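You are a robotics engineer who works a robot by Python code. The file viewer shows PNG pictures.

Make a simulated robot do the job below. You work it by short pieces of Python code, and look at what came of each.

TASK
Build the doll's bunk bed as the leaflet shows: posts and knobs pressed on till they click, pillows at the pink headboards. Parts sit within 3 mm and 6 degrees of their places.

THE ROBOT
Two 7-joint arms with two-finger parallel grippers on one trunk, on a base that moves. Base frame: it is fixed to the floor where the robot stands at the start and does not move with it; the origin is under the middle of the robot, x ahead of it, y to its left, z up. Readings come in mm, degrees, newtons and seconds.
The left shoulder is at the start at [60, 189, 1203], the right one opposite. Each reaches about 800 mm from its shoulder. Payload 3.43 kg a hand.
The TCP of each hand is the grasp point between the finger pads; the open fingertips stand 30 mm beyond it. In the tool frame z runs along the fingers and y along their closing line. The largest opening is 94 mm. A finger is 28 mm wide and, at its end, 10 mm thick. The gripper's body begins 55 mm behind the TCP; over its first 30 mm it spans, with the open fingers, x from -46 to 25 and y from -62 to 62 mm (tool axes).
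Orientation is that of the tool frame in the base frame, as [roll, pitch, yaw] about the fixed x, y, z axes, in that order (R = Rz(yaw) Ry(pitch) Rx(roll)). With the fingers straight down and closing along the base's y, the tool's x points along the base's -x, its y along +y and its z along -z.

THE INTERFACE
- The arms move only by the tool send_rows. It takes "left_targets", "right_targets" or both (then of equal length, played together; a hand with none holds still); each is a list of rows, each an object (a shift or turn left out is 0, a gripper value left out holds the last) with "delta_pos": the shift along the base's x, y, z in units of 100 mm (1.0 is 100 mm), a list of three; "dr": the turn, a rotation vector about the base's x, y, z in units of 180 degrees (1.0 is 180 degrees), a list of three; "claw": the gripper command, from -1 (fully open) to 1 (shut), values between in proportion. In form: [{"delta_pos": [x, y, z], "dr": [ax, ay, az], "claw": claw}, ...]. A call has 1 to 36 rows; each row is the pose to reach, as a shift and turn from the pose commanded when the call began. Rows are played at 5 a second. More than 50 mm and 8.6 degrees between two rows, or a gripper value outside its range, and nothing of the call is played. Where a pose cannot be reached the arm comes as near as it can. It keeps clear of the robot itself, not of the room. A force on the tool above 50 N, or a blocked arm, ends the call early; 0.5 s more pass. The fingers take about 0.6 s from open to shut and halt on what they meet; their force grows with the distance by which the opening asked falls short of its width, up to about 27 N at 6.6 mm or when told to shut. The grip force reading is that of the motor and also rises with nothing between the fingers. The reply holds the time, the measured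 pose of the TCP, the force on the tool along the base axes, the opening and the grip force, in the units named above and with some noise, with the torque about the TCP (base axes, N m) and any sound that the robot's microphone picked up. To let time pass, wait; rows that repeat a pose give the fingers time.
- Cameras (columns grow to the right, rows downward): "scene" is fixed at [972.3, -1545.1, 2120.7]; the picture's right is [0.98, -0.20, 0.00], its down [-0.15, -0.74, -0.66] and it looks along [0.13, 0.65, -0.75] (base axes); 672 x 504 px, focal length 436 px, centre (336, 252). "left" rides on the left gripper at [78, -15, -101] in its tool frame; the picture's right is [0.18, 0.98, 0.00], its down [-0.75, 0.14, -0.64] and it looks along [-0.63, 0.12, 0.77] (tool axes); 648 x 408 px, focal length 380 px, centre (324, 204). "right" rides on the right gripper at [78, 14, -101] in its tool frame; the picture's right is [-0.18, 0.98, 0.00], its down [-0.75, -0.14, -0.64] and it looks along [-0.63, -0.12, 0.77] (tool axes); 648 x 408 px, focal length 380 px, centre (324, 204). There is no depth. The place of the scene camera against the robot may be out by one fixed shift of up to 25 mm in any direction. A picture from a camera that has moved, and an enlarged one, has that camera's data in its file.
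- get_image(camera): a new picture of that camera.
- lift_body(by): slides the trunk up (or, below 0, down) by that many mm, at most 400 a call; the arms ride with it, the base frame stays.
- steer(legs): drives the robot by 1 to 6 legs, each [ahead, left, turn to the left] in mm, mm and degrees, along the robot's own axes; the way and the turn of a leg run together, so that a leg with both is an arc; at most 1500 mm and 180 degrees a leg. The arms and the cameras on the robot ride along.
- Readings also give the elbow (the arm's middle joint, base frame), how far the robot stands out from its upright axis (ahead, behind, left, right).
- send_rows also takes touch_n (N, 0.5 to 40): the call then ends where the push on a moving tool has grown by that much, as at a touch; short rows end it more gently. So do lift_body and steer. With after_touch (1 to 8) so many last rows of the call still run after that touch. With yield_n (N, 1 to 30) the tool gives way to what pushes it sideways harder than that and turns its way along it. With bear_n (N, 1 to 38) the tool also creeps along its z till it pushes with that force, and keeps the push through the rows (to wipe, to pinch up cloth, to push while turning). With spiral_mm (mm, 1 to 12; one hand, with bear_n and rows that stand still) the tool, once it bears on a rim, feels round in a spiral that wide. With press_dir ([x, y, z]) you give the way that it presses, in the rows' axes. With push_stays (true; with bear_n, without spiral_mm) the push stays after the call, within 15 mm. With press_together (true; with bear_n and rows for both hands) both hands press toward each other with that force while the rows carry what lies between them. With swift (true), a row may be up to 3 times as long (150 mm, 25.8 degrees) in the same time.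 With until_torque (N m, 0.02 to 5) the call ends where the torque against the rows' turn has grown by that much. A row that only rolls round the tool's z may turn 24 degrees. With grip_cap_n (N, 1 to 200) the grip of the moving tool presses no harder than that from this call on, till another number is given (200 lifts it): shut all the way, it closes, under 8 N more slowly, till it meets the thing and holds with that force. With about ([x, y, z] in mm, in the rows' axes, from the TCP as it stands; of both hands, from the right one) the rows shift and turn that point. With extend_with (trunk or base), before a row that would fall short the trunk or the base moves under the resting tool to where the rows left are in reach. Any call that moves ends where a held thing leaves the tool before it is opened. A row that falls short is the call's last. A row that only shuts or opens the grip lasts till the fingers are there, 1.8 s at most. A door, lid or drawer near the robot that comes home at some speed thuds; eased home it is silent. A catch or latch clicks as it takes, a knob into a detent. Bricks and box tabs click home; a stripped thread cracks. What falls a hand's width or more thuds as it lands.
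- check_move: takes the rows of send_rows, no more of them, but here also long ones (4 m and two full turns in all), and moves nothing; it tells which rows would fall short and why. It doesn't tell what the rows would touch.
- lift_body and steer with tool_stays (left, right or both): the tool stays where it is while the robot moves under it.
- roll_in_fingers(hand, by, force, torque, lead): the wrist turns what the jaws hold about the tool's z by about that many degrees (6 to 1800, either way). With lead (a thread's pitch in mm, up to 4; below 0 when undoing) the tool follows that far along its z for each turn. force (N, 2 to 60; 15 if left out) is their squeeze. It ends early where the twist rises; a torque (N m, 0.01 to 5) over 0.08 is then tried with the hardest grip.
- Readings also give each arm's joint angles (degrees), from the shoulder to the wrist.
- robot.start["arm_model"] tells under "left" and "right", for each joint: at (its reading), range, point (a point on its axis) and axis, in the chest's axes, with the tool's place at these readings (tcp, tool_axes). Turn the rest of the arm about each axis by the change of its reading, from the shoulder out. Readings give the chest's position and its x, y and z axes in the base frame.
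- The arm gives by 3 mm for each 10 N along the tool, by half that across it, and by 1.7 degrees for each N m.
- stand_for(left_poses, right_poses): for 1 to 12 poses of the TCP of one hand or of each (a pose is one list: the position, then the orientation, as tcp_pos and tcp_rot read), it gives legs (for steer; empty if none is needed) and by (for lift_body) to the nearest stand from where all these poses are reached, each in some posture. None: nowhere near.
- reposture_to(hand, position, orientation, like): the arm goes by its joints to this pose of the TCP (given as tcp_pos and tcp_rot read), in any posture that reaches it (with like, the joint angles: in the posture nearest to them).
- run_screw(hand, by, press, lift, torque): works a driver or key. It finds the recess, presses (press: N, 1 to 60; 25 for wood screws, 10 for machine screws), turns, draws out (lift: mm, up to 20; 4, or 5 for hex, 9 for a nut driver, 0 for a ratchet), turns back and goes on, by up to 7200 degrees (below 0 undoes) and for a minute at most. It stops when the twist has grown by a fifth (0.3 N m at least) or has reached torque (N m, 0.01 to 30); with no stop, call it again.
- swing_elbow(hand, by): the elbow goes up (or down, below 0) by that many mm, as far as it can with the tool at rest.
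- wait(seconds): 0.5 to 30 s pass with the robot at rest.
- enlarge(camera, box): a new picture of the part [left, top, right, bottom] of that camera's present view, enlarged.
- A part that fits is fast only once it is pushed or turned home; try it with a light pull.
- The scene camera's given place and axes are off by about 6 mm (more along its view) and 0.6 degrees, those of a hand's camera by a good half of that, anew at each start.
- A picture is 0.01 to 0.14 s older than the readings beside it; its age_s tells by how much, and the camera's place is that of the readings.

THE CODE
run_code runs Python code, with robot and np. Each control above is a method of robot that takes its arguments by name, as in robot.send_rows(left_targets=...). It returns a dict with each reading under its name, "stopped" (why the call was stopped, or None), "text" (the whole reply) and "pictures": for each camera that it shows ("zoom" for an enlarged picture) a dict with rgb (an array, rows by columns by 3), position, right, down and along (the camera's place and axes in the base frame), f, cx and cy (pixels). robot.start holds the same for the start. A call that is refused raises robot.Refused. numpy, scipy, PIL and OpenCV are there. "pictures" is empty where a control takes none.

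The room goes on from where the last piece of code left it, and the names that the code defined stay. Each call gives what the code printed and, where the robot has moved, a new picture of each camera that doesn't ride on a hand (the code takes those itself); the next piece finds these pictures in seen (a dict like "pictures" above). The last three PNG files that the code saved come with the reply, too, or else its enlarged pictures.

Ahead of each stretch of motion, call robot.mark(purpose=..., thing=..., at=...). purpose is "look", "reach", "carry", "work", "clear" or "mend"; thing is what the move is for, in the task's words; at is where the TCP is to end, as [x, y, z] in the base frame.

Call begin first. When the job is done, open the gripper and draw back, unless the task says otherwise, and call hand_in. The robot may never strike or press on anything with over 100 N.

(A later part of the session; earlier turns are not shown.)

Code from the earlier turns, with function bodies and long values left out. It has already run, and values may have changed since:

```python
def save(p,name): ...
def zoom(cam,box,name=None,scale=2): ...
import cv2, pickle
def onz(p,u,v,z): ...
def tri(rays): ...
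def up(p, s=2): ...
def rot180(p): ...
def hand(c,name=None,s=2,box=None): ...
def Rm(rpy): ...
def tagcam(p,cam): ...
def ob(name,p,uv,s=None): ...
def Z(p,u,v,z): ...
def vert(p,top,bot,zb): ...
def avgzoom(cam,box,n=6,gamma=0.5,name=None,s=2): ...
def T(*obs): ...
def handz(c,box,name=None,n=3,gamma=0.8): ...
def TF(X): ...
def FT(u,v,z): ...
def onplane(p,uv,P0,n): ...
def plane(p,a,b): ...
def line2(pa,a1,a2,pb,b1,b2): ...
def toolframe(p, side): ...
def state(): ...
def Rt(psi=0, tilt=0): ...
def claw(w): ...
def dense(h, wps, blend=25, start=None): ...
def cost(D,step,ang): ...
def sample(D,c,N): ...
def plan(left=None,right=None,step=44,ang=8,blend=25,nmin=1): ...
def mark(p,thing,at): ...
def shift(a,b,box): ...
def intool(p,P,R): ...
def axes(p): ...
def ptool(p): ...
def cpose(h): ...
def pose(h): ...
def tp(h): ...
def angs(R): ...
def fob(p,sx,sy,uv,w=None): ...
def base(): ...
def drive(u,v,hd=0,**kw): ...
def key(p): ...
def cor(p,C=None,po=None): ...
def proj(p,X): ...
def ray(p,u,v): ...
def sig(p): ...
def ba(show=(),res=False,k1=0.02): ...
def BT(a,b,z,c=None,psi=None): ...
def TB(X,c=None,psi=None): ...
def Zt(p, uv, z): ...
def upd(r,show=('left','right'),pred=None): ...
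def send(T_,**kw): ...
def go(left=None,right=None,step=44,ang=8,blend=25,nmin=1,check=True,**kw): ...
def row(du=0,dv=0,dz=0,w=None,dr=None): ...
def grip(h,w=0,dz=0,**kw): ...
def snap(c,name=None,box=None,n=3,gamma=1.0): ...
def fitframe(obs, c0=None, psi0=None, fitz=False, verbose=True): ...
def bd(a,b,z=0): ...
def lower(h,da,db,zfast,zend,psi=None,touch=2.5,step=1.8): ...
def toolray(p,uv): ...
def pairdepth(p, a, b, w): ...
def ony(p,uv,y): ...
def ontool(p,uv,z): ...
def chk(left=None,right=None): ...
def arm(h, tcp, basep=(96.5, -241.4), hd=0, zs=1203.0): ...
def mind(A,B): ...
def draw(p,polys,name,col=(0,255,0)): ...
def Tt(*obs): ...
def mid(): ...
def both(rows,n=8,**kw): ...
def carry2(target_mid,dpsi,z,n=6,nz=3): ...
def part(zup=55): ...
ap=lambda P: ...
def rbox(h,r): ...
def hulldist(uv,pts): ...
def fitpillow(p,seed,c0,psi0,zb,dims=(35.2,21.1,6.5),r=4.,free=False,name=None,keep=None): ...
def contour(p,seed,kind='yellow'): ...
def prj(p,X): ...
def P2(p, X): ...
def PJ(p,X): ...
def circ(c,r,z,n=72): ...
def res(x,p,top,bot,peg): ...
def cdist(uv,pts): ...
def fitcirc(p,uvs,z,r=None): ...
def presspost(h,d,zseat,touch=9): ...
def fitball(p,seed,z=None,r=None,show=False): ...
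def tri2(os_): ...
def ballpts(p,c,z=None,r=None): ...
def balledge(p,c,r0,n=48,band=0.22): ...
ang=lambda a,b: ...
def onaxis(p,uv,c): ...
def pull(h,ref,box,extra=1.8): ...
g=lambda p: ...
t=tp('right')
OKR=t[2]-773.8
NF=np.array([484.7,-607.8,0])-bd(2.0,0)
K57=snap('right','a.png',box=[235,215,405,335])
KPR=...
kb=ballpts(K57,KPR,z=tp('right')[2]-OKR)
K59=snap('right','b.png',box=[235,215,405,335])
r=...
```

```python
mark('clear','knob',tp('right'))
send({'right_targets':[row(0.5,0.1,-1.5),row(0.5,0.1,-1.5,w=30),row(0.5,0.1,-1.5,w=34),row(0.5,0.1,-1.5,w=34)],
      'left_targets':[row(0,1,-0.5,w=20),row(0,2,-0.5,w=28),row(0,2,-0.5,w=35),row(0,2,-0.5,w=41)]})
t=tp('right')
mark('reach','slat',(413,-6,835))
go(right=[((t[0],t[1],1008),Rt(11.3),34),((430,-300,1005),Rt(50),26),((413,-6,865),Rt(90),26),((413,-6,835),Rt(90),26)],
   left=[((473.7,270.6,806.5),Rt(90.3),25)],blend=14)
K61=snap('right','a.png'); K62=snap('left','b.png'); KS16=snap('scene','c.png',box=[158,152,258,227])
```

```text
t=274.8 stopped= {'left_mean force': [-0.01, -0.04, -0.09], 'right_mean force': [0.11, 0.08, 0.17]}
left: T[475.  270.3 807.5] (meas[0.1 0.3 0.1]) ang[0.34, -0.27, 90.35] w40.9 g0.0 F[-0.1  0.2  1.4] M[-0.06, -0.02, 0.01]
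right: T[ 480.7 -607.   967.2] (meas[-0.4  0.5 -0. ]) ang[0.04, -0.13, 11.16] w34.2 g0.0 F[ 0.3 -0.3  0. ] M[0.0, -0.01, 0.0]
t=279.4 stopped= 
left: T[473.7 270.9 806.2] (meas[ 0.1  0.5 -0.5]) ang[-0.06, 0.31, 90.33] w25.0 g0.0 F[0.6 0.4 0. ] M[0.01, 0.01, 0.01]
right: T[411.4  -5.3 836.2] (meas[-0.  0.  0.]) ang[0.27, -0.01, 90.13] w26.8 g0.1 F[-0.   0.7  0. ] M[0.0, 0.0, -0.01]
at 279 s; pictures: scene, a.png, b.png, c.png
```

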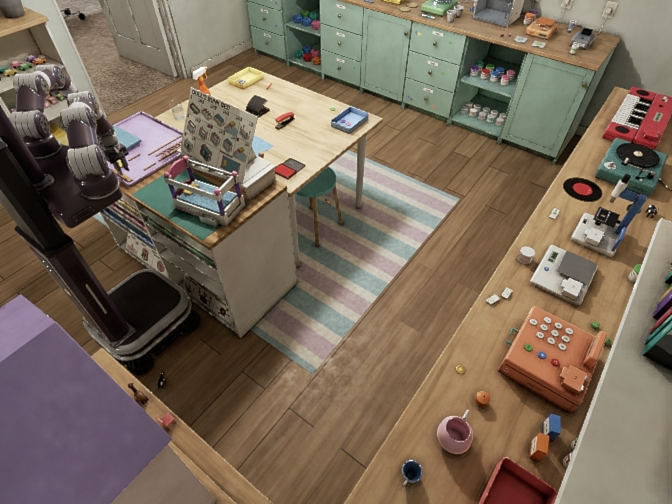

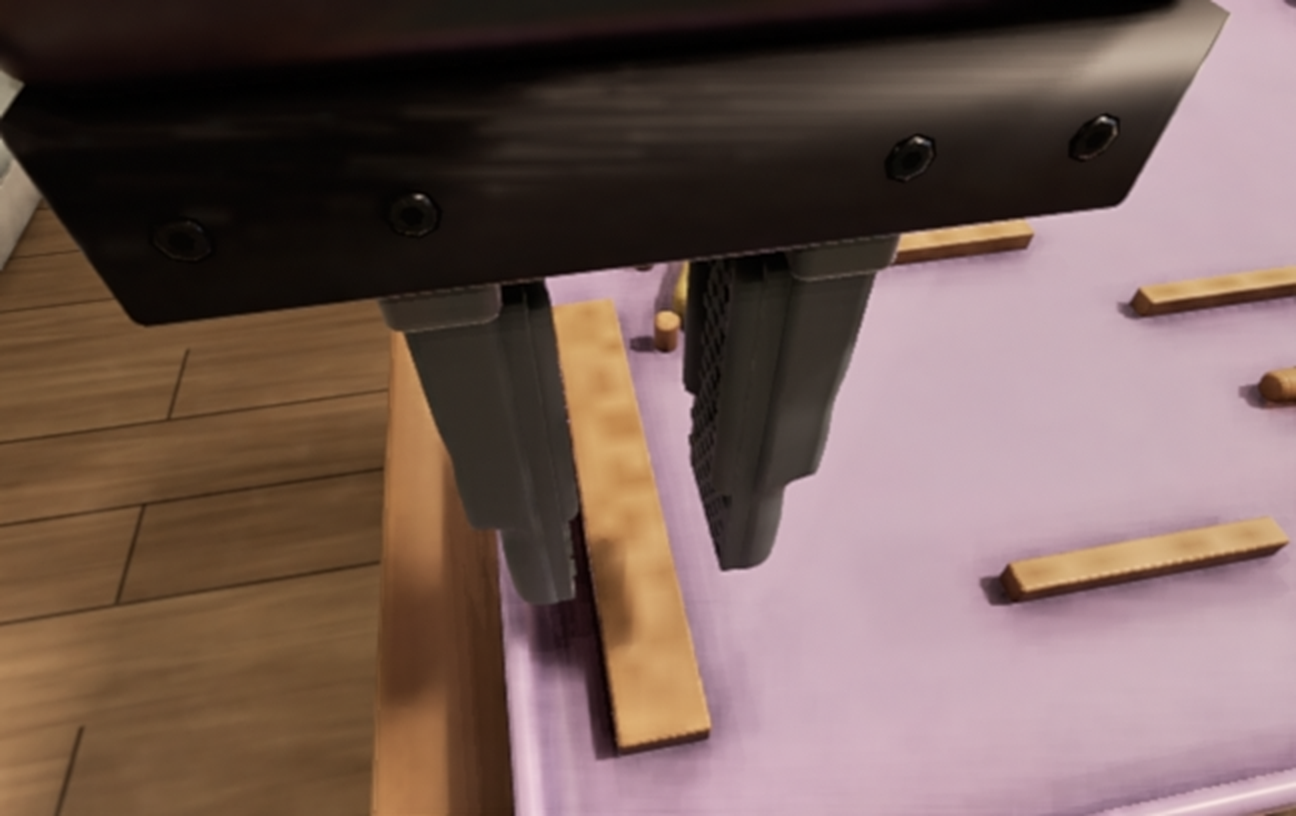

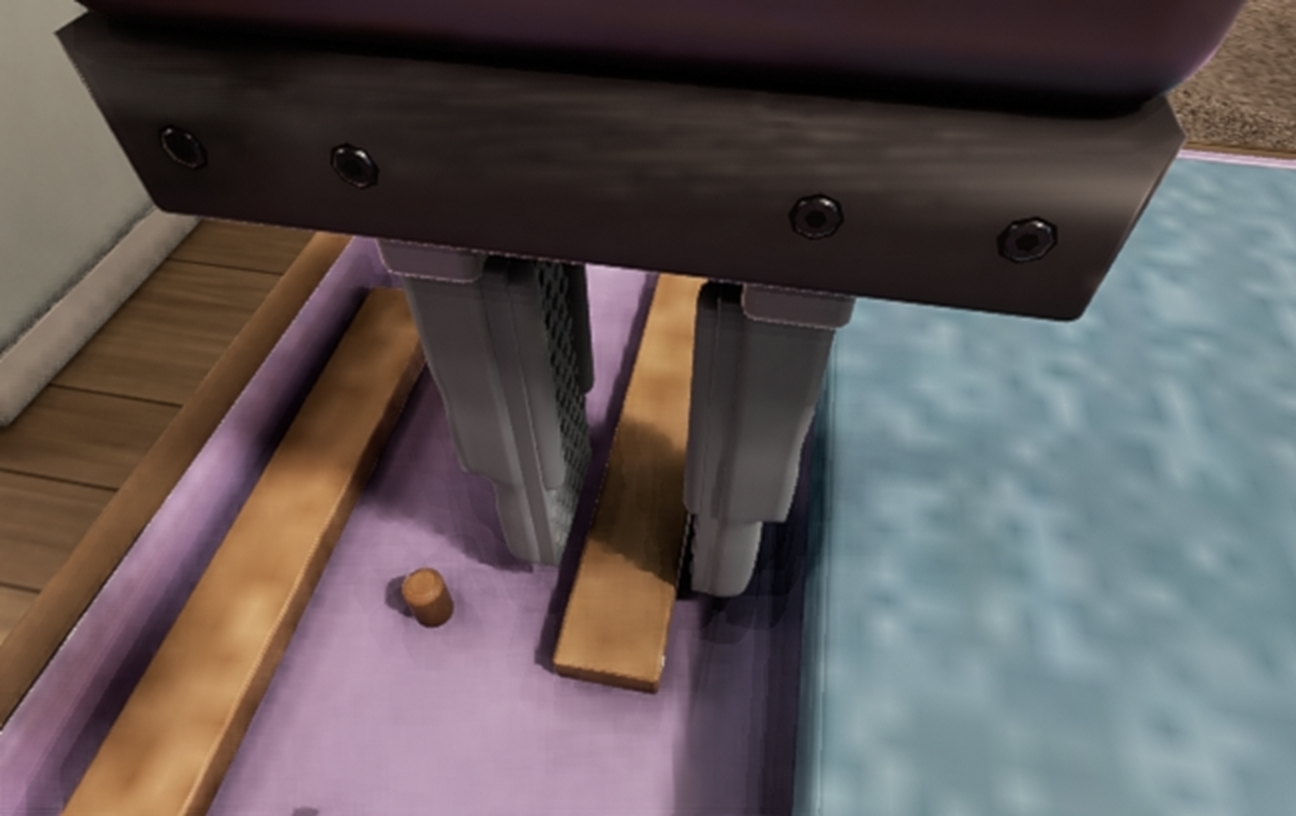

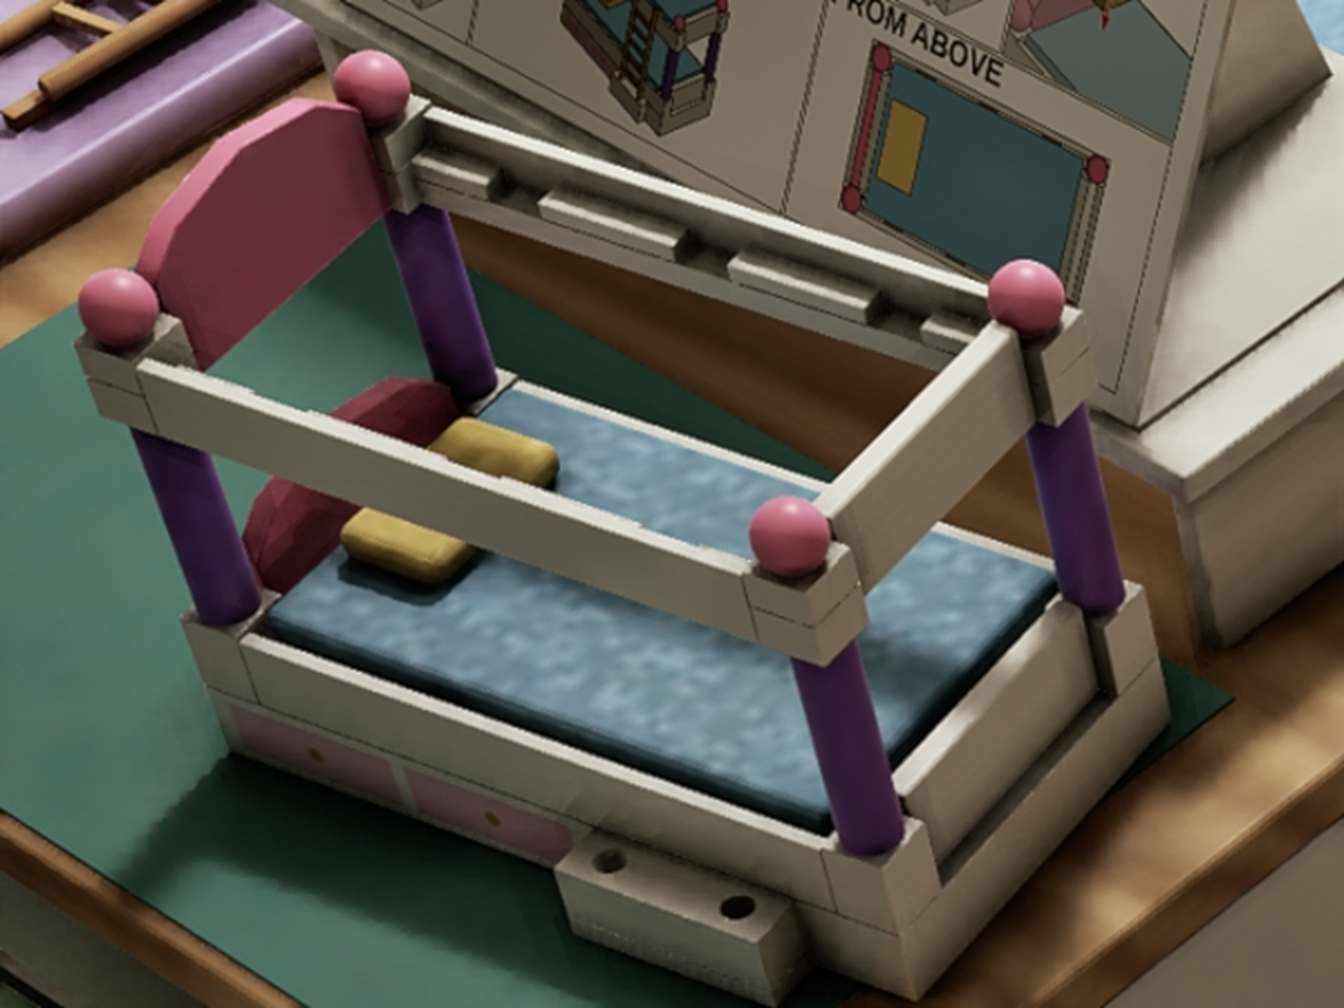

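```python
print('slat3',[Zt(K61,uv,773.7).round(1) for uv in [(618,746),(710,728),(611,299),(555,306)]])
print('rim',[Zt(K61,uv,783).round(1) for uv in [(540,800),(525,640),(513,800)]])
print('slat2',[Zt(K62,uv,773.7).round(1) for uv in [(555,664),(658,680),(659,277)]],'mattress',[Zt(K62,uv,790).round(1) for uv in [(797,800),(808,520),(833,350)]])
ZK_=942.5
cU,pU=fitframe([(KS16,(-62.8,127.7,ZK_),(118,307)),(KS16,(62.8,127.7,ZK_),(372,87)),(KS16,(62.8,-127.7,ZK_),(1026,297)),(KS16,(-62.8,-127.7,ZK_),(790,535))])
```

```text
slat3 [array([401.3, -37.1, 773.7]), array([420.6, -37.1, 773.7]), array([420.4,  97.1, 773.7]), array([402.5,  97.1, 773.7])]
rim [array([385.5, -46.5, 783. ]), array([385.2, -15.2, 783. ]), array([380.6, -45.6, 783. ])]
slat2 [array([464.7, 239.2, 773.7]), array([483.6, 239.9, 773.7]), array([464.1, 348.6, 773.7])] mattress [array([507.2, 220.7, 790. ]), array([506.2, 268. , 790. ]), array([509.3, 312.8, 790. ])]
frame [ 521.5 -466.7] 11.49 dz 0.0 res [[0.3, -0.0], [0.0, 0.2], [-0.2, 0.1], [-0.1, -0.2]]
at 279 s; pictures: none, as the robot has not moved
```

```python
tr=tp('right'); tl=tp('left'); mark('reach','slats',(411,-6,798))
n=8; zr=np.array([12,22,28,31,33.5,35.5,37,38.2]); 
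send({'right_targets':[row(411.4-tr[0],-6-tr[1],-z_,w=24) for z_ in zr],
      'left_targets':[row(474.0-tl[0],0,(797.6-tl[2])*(i+1)/n) for i in range(n)]},touch_n=3)
K63=snap('right','a.png',box=[200,150,440,400]); K64=snap('left','b.png',box=[200,150,440,400])
```

```text
t=282.2 stopped= 
left: T[473.9 270.7 797.8] (meas[-0.2 -0.3  0.3]) ang[-0.04, 0.38, 90.33] w25.0 g0.1 F[0.1 0.2 0.1] M[-0.01, -0.0, 0.01]
right: T[411.6  -5.9 797.3] (meas[ 0.2  0.1 -0.5]) ang[0.29, 0.06, 90.13] w23.5 g0.0 F[-0.9  0.5  0.4] M[-0.03, -0.05, 0.01]
at 282 s; pictures: scene, a.png, b.png
```

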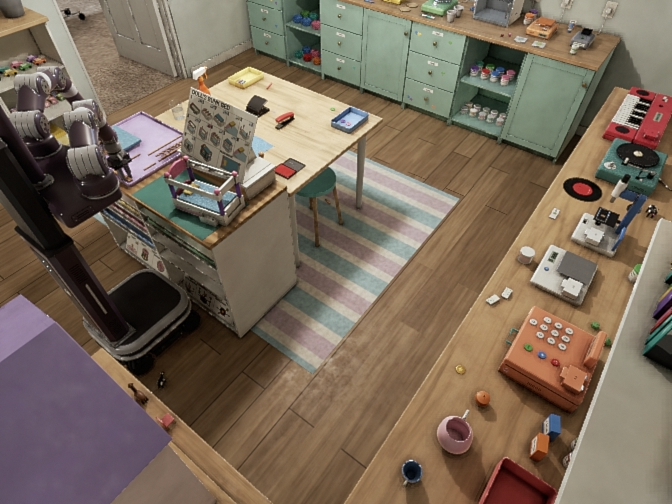

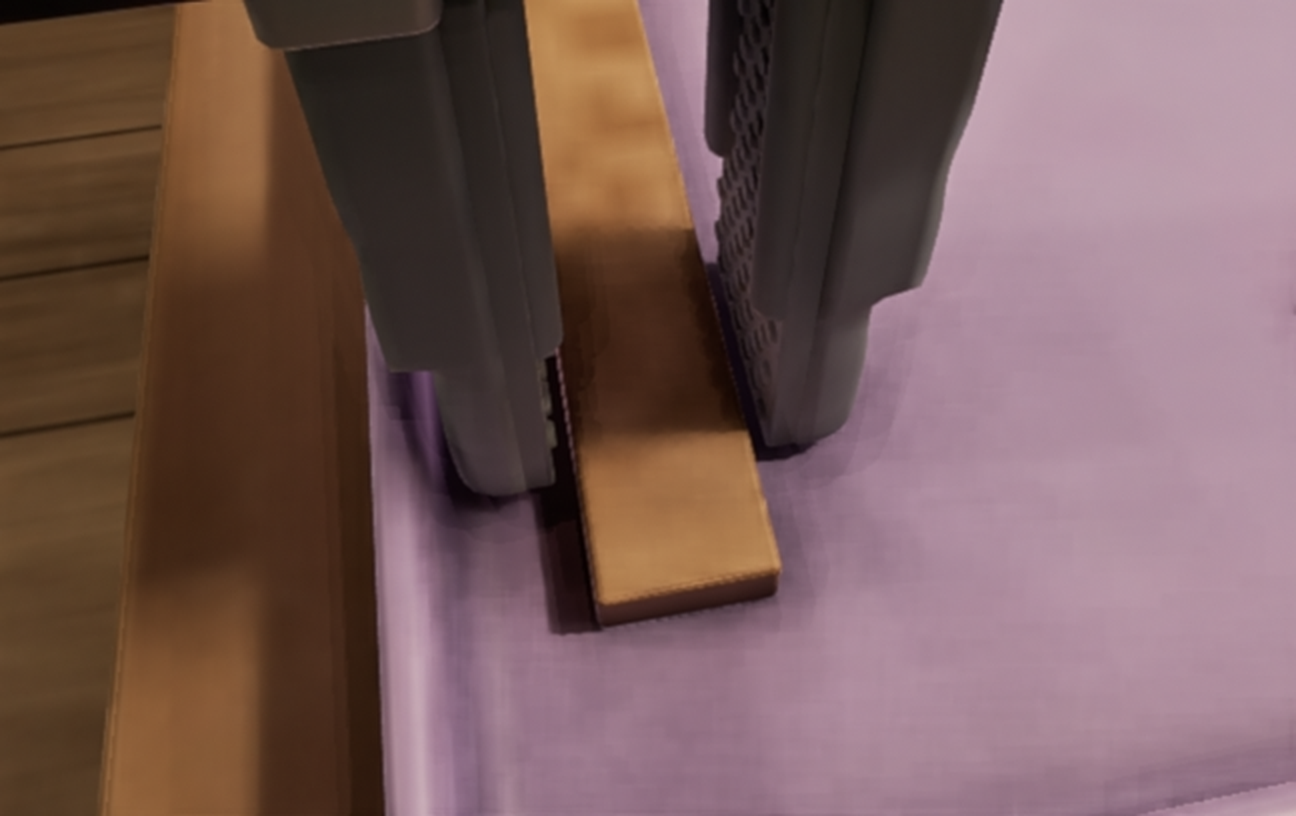

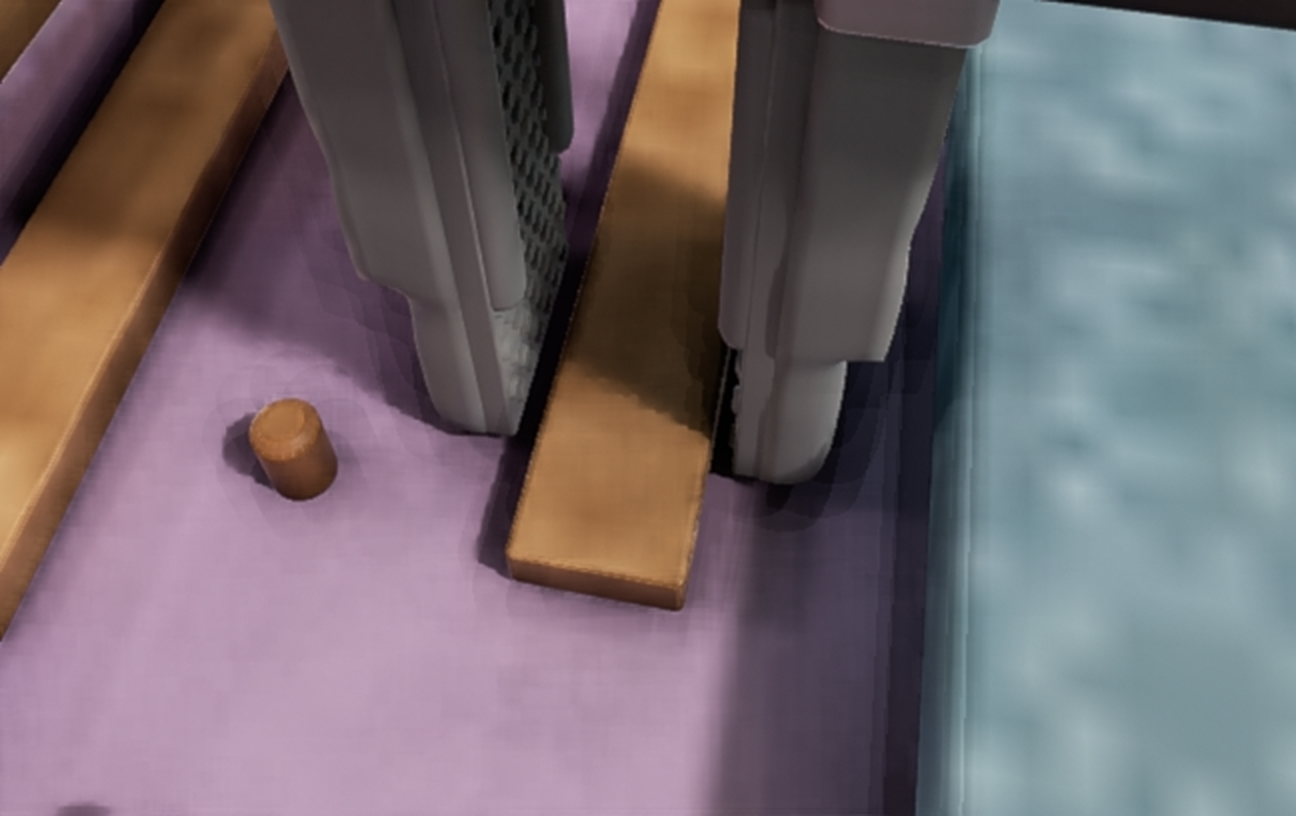

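```python
send({'right_targets':[row(w=0)]*3,'left_targets':[row(w=0)]*3})
tr=tp('right'); tl=tp('left'); OSR=tr[2]-773.7; OSL=tl[2]-773.7
BC=np.array([520.3,-469.0]); BPSI=11.25
GR=BT(-37.5,-74.8,972); GL=BT(-37.5,74.8,972)
mark('carry','slats',GR)
go(right=[((tr[0],tr[1],840),Rt(90),0),((440,-240,1015),Rt(50),0),((GR[0],GR[1],1010),Rt(BPSI),0),(GR,Rt(BPSI),0)],
   left=[((tl[0],tl[1],845),Rt(90),0),((465,-180,1015),Rt(35),0),((GL[0],GL[1],1010),Rt(BPSI),0),(GL,Rt(BPSI),0)],blend=14,step=40)
K65=snap('right','a.png'); K66=snap('left','b.png')
```

```text
t=283.1 stopped= {'left_mean force': [0.02, -0.12, -0.09], 'right_mean force': [-0.17, 0.03, 0.14]}
left: T[473.9 270.6 798.2] (meas[ 0.1 -0.2  0.5]) ang[-0.39, 0.09, 90.39] w18.8 g26.9 F[-1.  -0.5  0.1] M[-0.03, 0.01, 0.0]
right: T[412.1  -6.1 797.6] (meas[ 0.5 -0.2  0.4]) ang[0.39, 0.11, 90.14] w18.8 g27.0 F[-0.3 -0.9 -0.8] M[-0.01, 0.01, -0.03]
t=288.4 stopped= 
left: T[ 468.6 -402.1  970.1] (meas[-0.  0. -0.]) ang[0.44, -0.17, 11.21] w18.8 g26.7 F[-0.1  0.1 -0.4] M[-0.02, 0.01, 0.01]
right: T[ 499.9 -551.1  972.5] (meas[ 0.1 -0.   0. ]) ang[-0.17, 0.19, 11.4] w18.8 g27.1 F[0.2 0.4 0.2] M[0.01, 0.01, -0.03]
at 288 s; pictures: scene, a.png, b.png
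```

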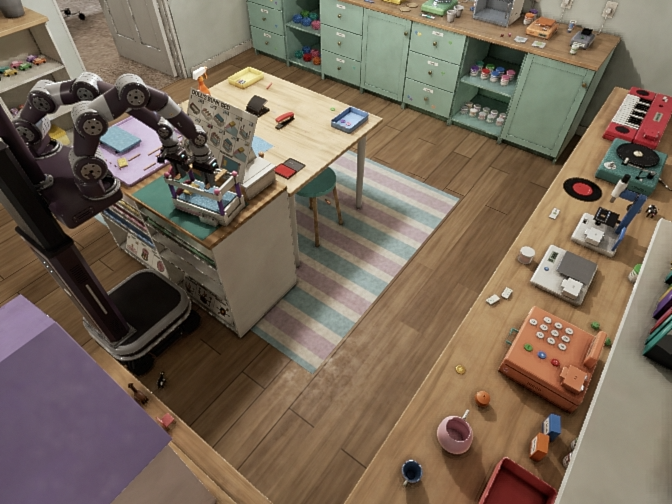

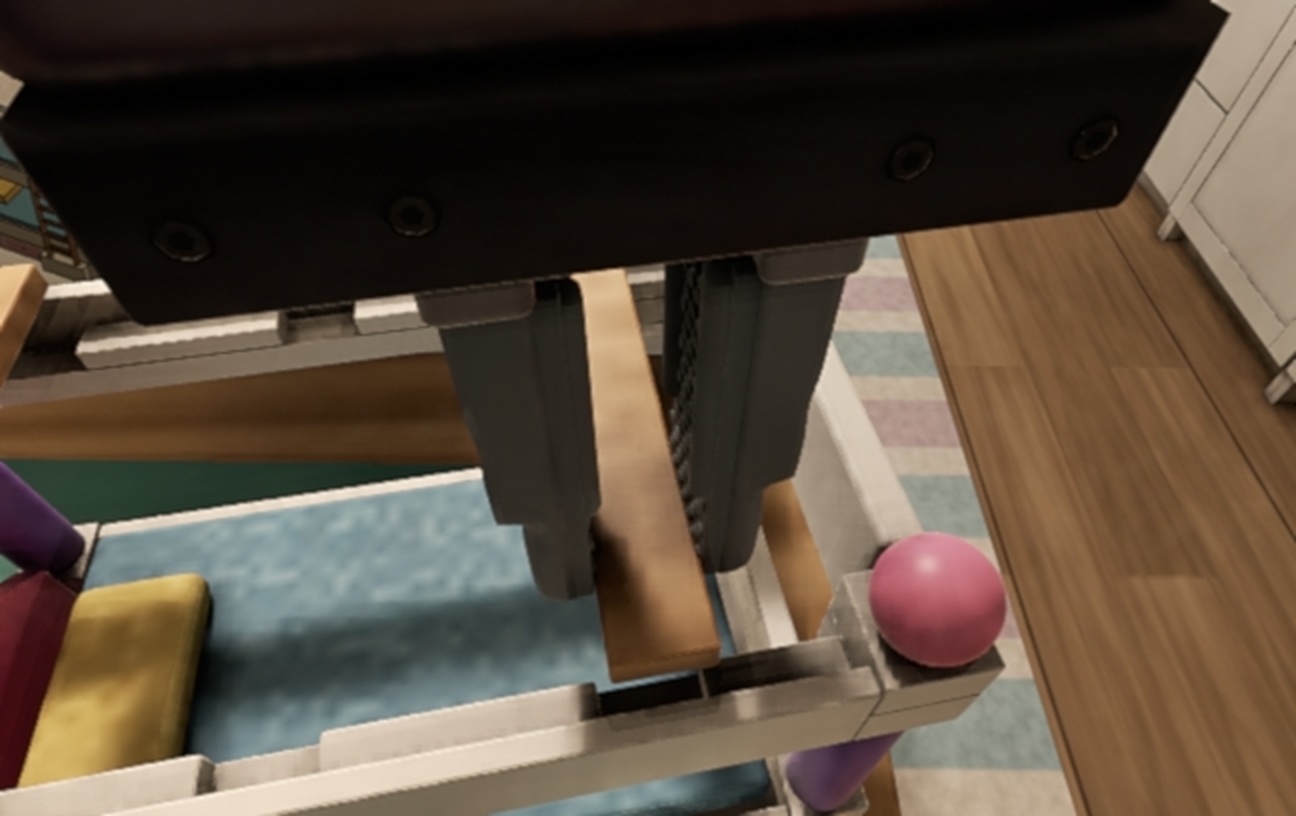

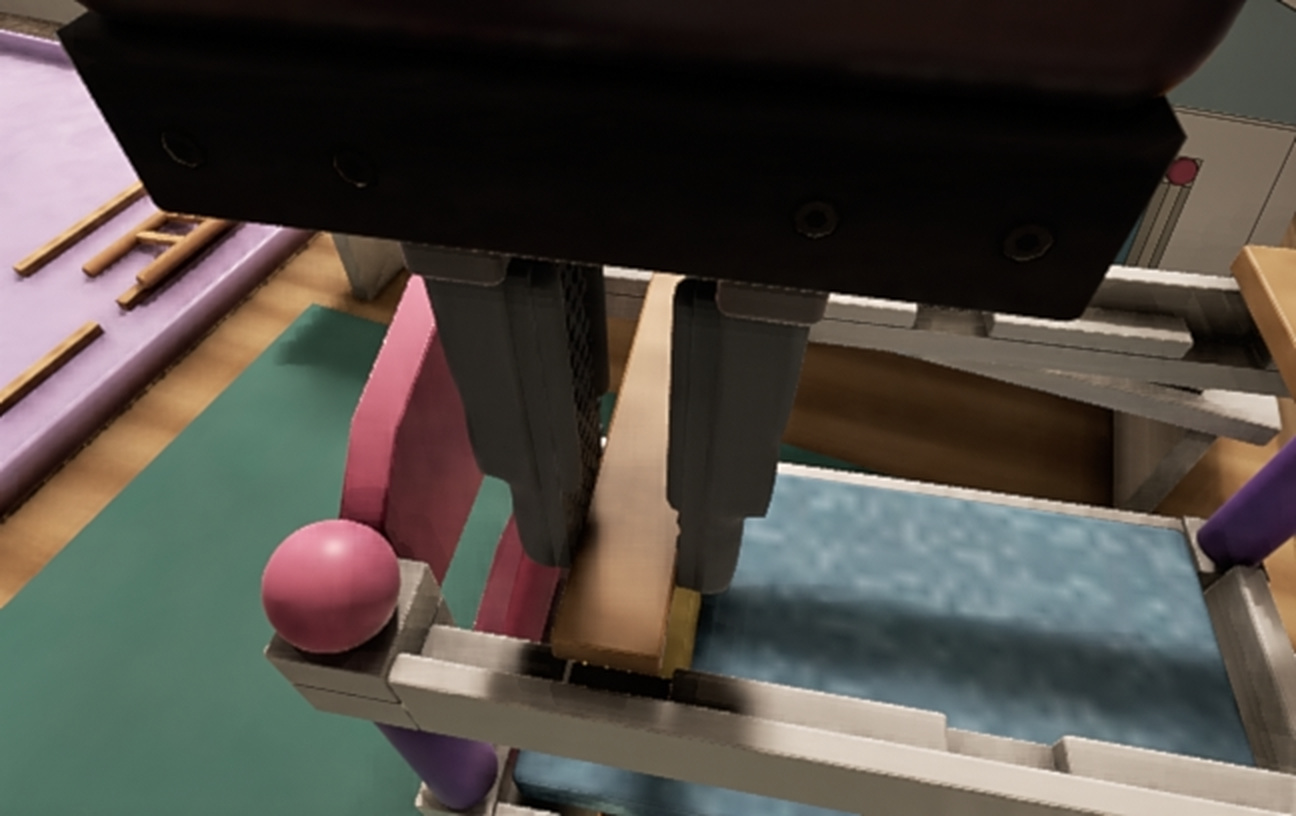

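```python
K65z=snap('right','a.png',box=[250,290,430,400],gamma=0.7); K66z=snap('left','b.png',box=[215,285,395,395],gamma=0.7)
```

```text
at 288 s; pictures: a.png, b.png
```

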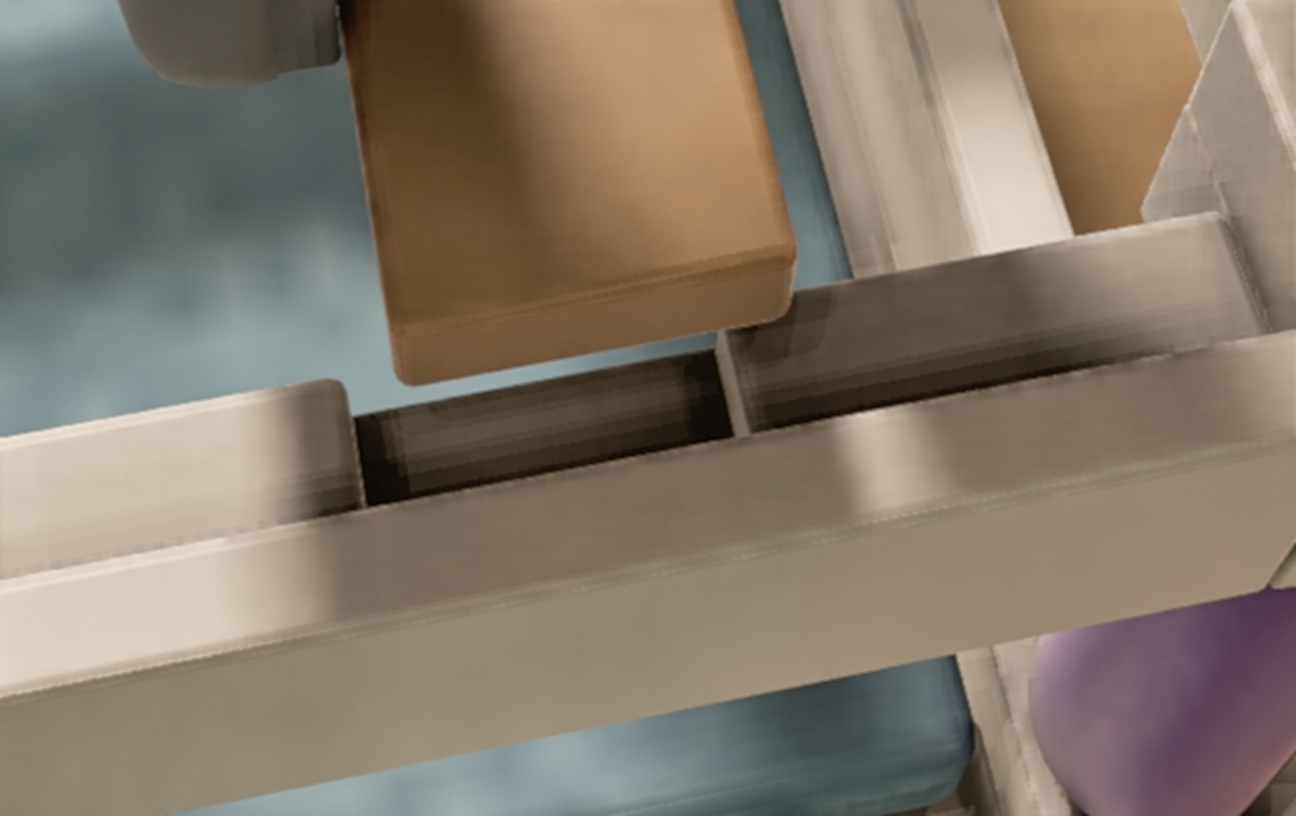

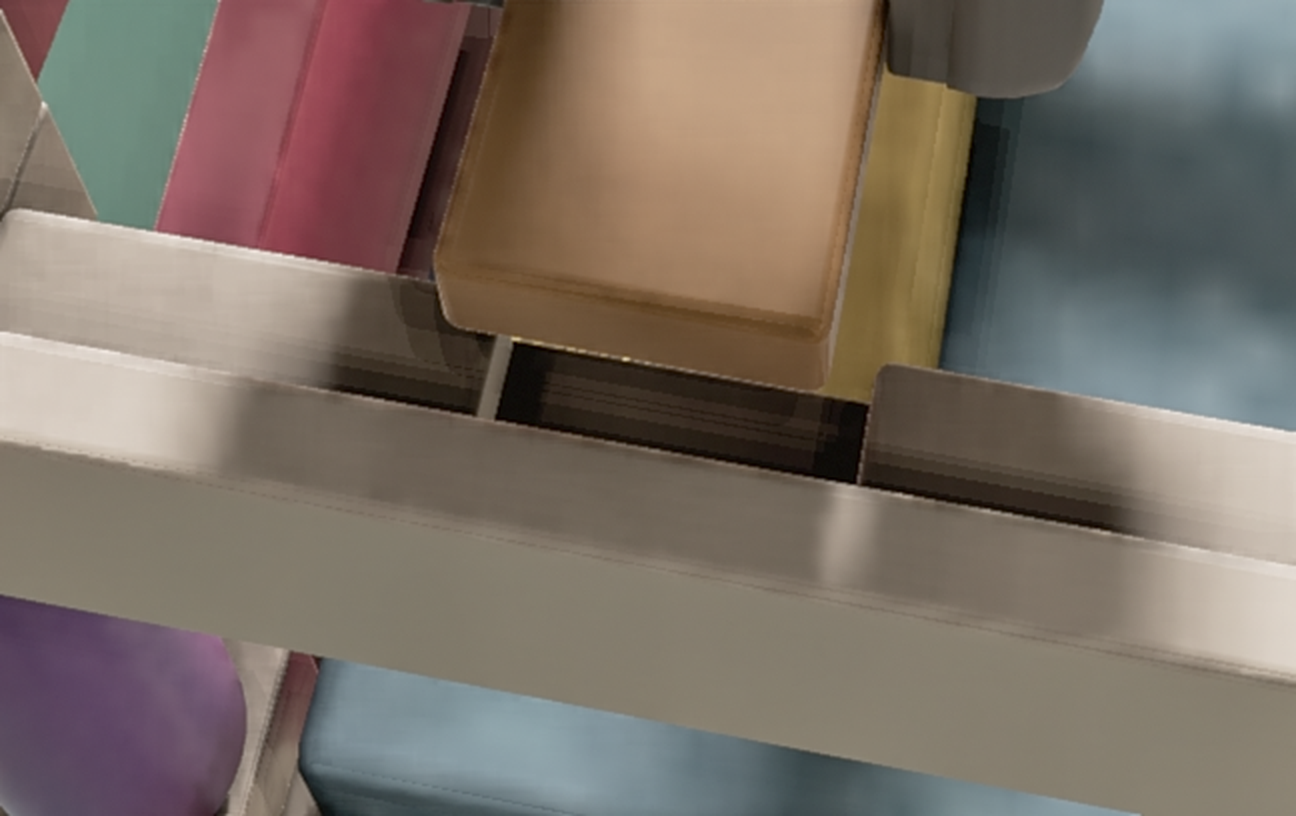

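```python
def slatrep(p,pf,h,off,ends,rail,notch,side,ZR=935.5):
    zs=tp(h)[2]-off-7.4
    E_=np.array([TB(Zt(p,uv,zs))[:2] for uv in ends]); R_=np.array([TB(Zt(p,uv,ZR))[:2] for uv in rail]); N_=np.array([TB(Zt(p,uv,ZR-13.5))[:2] for uv in notch])
    S_=np.array([TB(Zt(pf,uv,zs+7.4))[:2] for uv in side])
    ra=np.polyfit(R_[:,1],R_[:,0],1)
    gap=E_[:,0].mean()-np.polyval(ra,E_[:,1].mean())
    print(h,'end',E_.round(1).tolist(),'rail',R_.round(1).tolist(),'notch',N_.round(1).tolist(),'side',S_.round(1).tolist())
    print('  gap',gap.round(2),'db',(N_[:,1].mean()-E_[:,1].mean()).round(2),'rail yaw',np.degrees(-ra[0]).round(2),'slat yaw',np.degrees(np.arctan2(S_[1,1]-S_[0,1],S_[1,0]-S_[0,0])).round(2),'widths',np.ptp(E_[:,1]).round(1),np.ptp(N_[:,1]).round(1))
    return gap,N_[:,1].mean()-E_[:,1].mean()
gR=slatrep(K65z,K65,'right',OSR,[(399,387),(790,317)],[(0,580),(560,473),(1290,332)],[(356,440),(741,390)],[(719,648),(624,270)])
gL=slatrep(K66z,K66,'left',OSL,[(445,327),(827,391)],[(0,332),(660,450),(1290,563)],[(485,385),(868,430)],[(552,640),(654,275)])
print('far rail from left cam',[TB(Zt(K66,uv,922))[:2].round(1) for uv in [(917,314),(993,321),(1193,342)]],'far end of right slat',[TB(Zt(K66,uv,tp('right')[2]-OSR))[:2].round(1) for uv in [(1244,247)]])
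print('far rail from right cam',[TB(Zt(K65,uv,922))[:2].round(1) for uv in [(77,353),(279,327),(355,319)]],'far end of left slat',[TB(Zt(K65,uv,tp('left')[2]-OSL))[:2].round(1) for uv in [(37,265)]])
```

```text
right end [[-66.6, -66.8], [-66.6, -86.2]] rail [[-70.2, -46.5], [-70.2, -74.1], [-70.0, -112.2]] notch [[-62.1, -64.4], [-63.2, -85.8]] side [[-66.5, -85.6], [33.5, -85.7]]
  gap 3.53 db 1.41 rail yaw 0.21 slat yaw -0.05 widths 19.5 21.4
left end [[-68.2, 85.7], [-67.9, 66.1]] rail [[-71.5, 108.8], [-71.3, 74.0], [-71.2, 42.6]] notch [[-64.8, 85.9], [-63.5, 64.5]] side [[-68.0, 85.3], [32.3, 85.1]]
  gap 3.31 db -0.72 rail yaw 0.27 slat yaw -0.12 widths 19.6 21.5
far rail from left cam [array([56.6, 11.5]), array([ 57.4, -10. ]), array([ 58.4, -64.2])] far end of right slat [array([ 67.1, -65.5])]
far rail from right cam [array([57.1, 63.7]), array([57.8, 10.3]), array([ 57.3, -10.7])] far end of left slat [array([66. , 63.1])]
at 288 s; pictures: none, as the robot has not moved
```

```python
dR=bd(-2.3,1.75); dL=bd(-2.1,-0.35)
mark('carry','slats',tp('right')+dR-np.array([0,0,4]))
send({'right_targets':[row(dR[0]*.6,dR[1]*.6,-2),row(dR[0],dR[1],-3.6)],'left_targets':[row(dL[0]*.6,dL[1]*.6,-0.6),row(dL[0],dL[1],-1.0)]})
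K67z=snap('right','a.png',box=[250,290,430,400],gamma=0.7); K68z=snap('left','b.png',box=[215,285,395,395],gamma=0.7); K67=snap('right'); K68=snap('left')
```

```text
t=289.8 stopped= 
left: T[ 467.4 -403.   968.6] (meas[ 0.6 -0.1 -0.4]) ang[0.45, -0.15, 11.19] w18.8 g27.4 F[0.2 0.7 0.3] M[0.03, 0.01, -0.04]
right: T[ 496.7 -549.3  968.2] (meas[-0.5  0.4 -0.6]) ang[-0.1, 0.11, 11.42] w18.8 g26.8 F[ 0.3 -0.1  0.1] M[0.01, -0.01, -0.05]
at 290 s; pictures: scene, a.png, b.png
```

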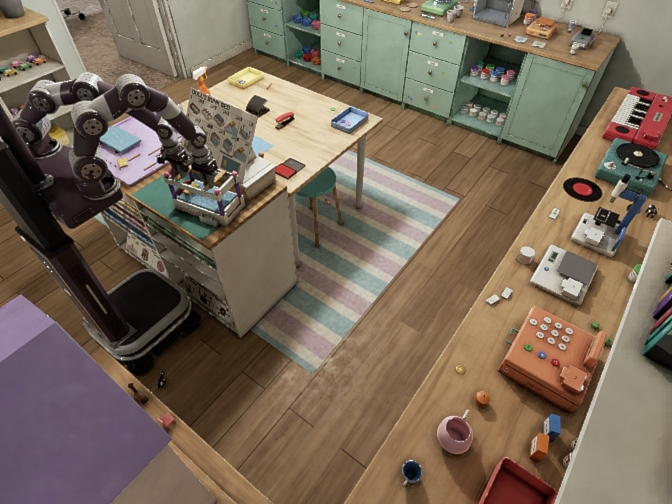

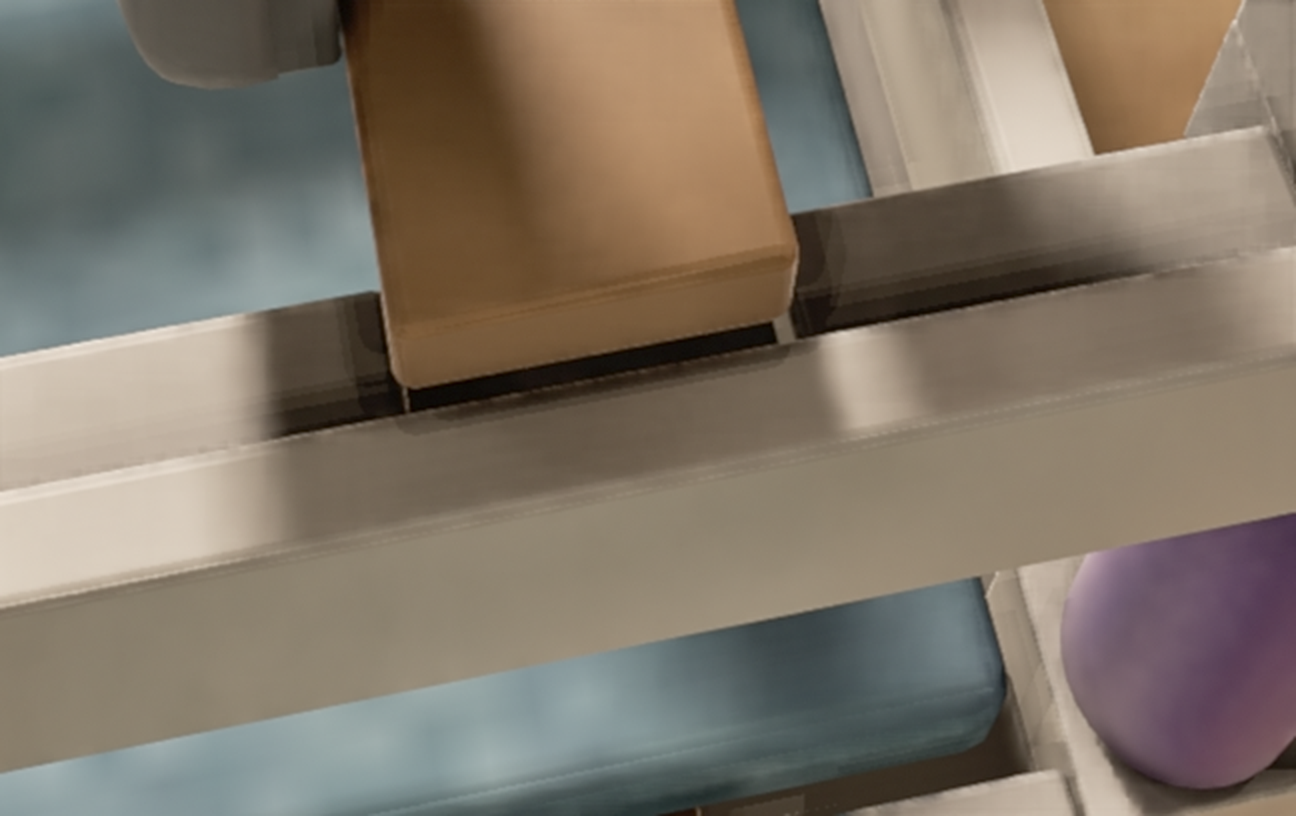

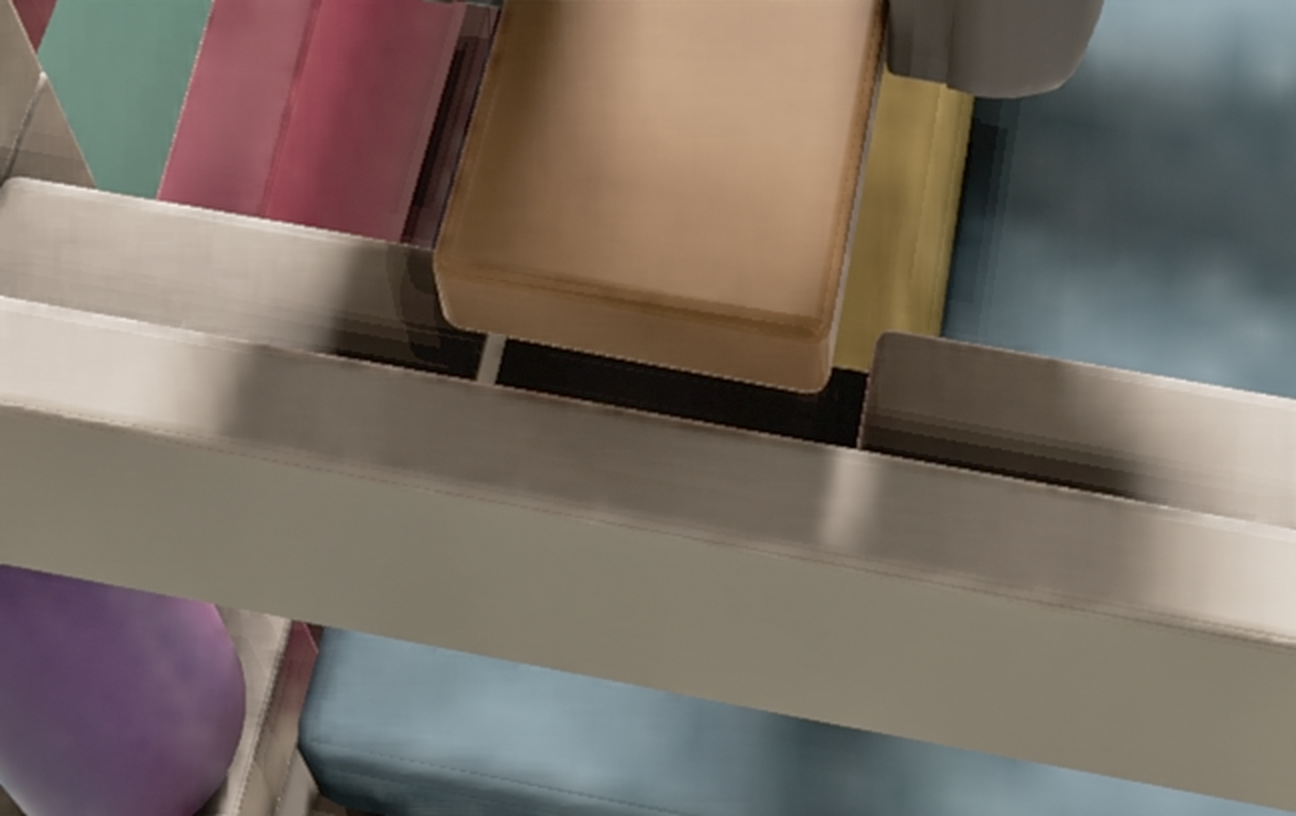

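```python
gR=slatrep(K67z,K67,'right',OSR,[(399,388),(790,318)],[(0,493),(560,385),(1290,248)],[(407,398),(793,325)],[(719,648),(624,270)])
gL=slatrep(K68z,K68,'left',OSL,[(445,328),(827,392)],[(0,296),(660,414),(1290,527)],[(484,358),(868,395)],[(552,640),(654,275)])
```

```text
right end [[-69.4, -64.4], [-69.5, -83.8]] rail [[-70.4, -44.9], [-70.2, -72.2], [-70.0, -109.8]] notch [[-64.6, -65.0], [-64.5, -86.3]] side [[-69.3, -83.2], [30.8, -83.3]]
  gap 0.79 db -1.58 rail yaw 0.28 slat yaw -0.05 widths 19.4 21.4
left end [[-69.6, 85.0], [-69.4, 65.5]] rail [[-71.6, 108.3], [-71.5, 73.6], [-71.4, 42.2]] notch [[-65.3, 85.4], [-63.6, 64.1]] side [[-69.4, 84.6], [30.8, 84.4]]
  gap 2.02 db -0.5 rail yaw 0.17 slat yaw -0.15 widths 19.6 21.4
at 290 s; pictures: none, as the robot has not moved
```

```python
def slatdown(h,da,db,zend,touch=2.5):
    d=bd(da,db); D=tp(h)[2]-zend
    rows=[row(d[0],d[1],-0.4)]+[row(d[0],d[1],-z_) for z_ in np.linspace(1.5,D,int(D/1.7))]
    return send({h+'_targets':rows},touch_n=touch)
mark('carry','slat',(497,-550.5,947.6))
r=slatdown('right',0.4,-1.25,945.5)
K69=snap('right','a.png'); K70=snap('left','b.png')
```

```text
t=291.2 stopped=stopped in row 5 (right hand): the force on the tool changed by as much as was asked; the commanded pose now l 
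right: T[ 496.5 -550.3  966. ] (meas[-0.3  0.   0. ]) ang[-0.09, 0.09, 11.43] w18.8 g27.2 F[ 0.2 -0.8  0.7] M[0.0, 0.0, -0.04]
at 291 s; pictures: scene, a.png, b.png
```

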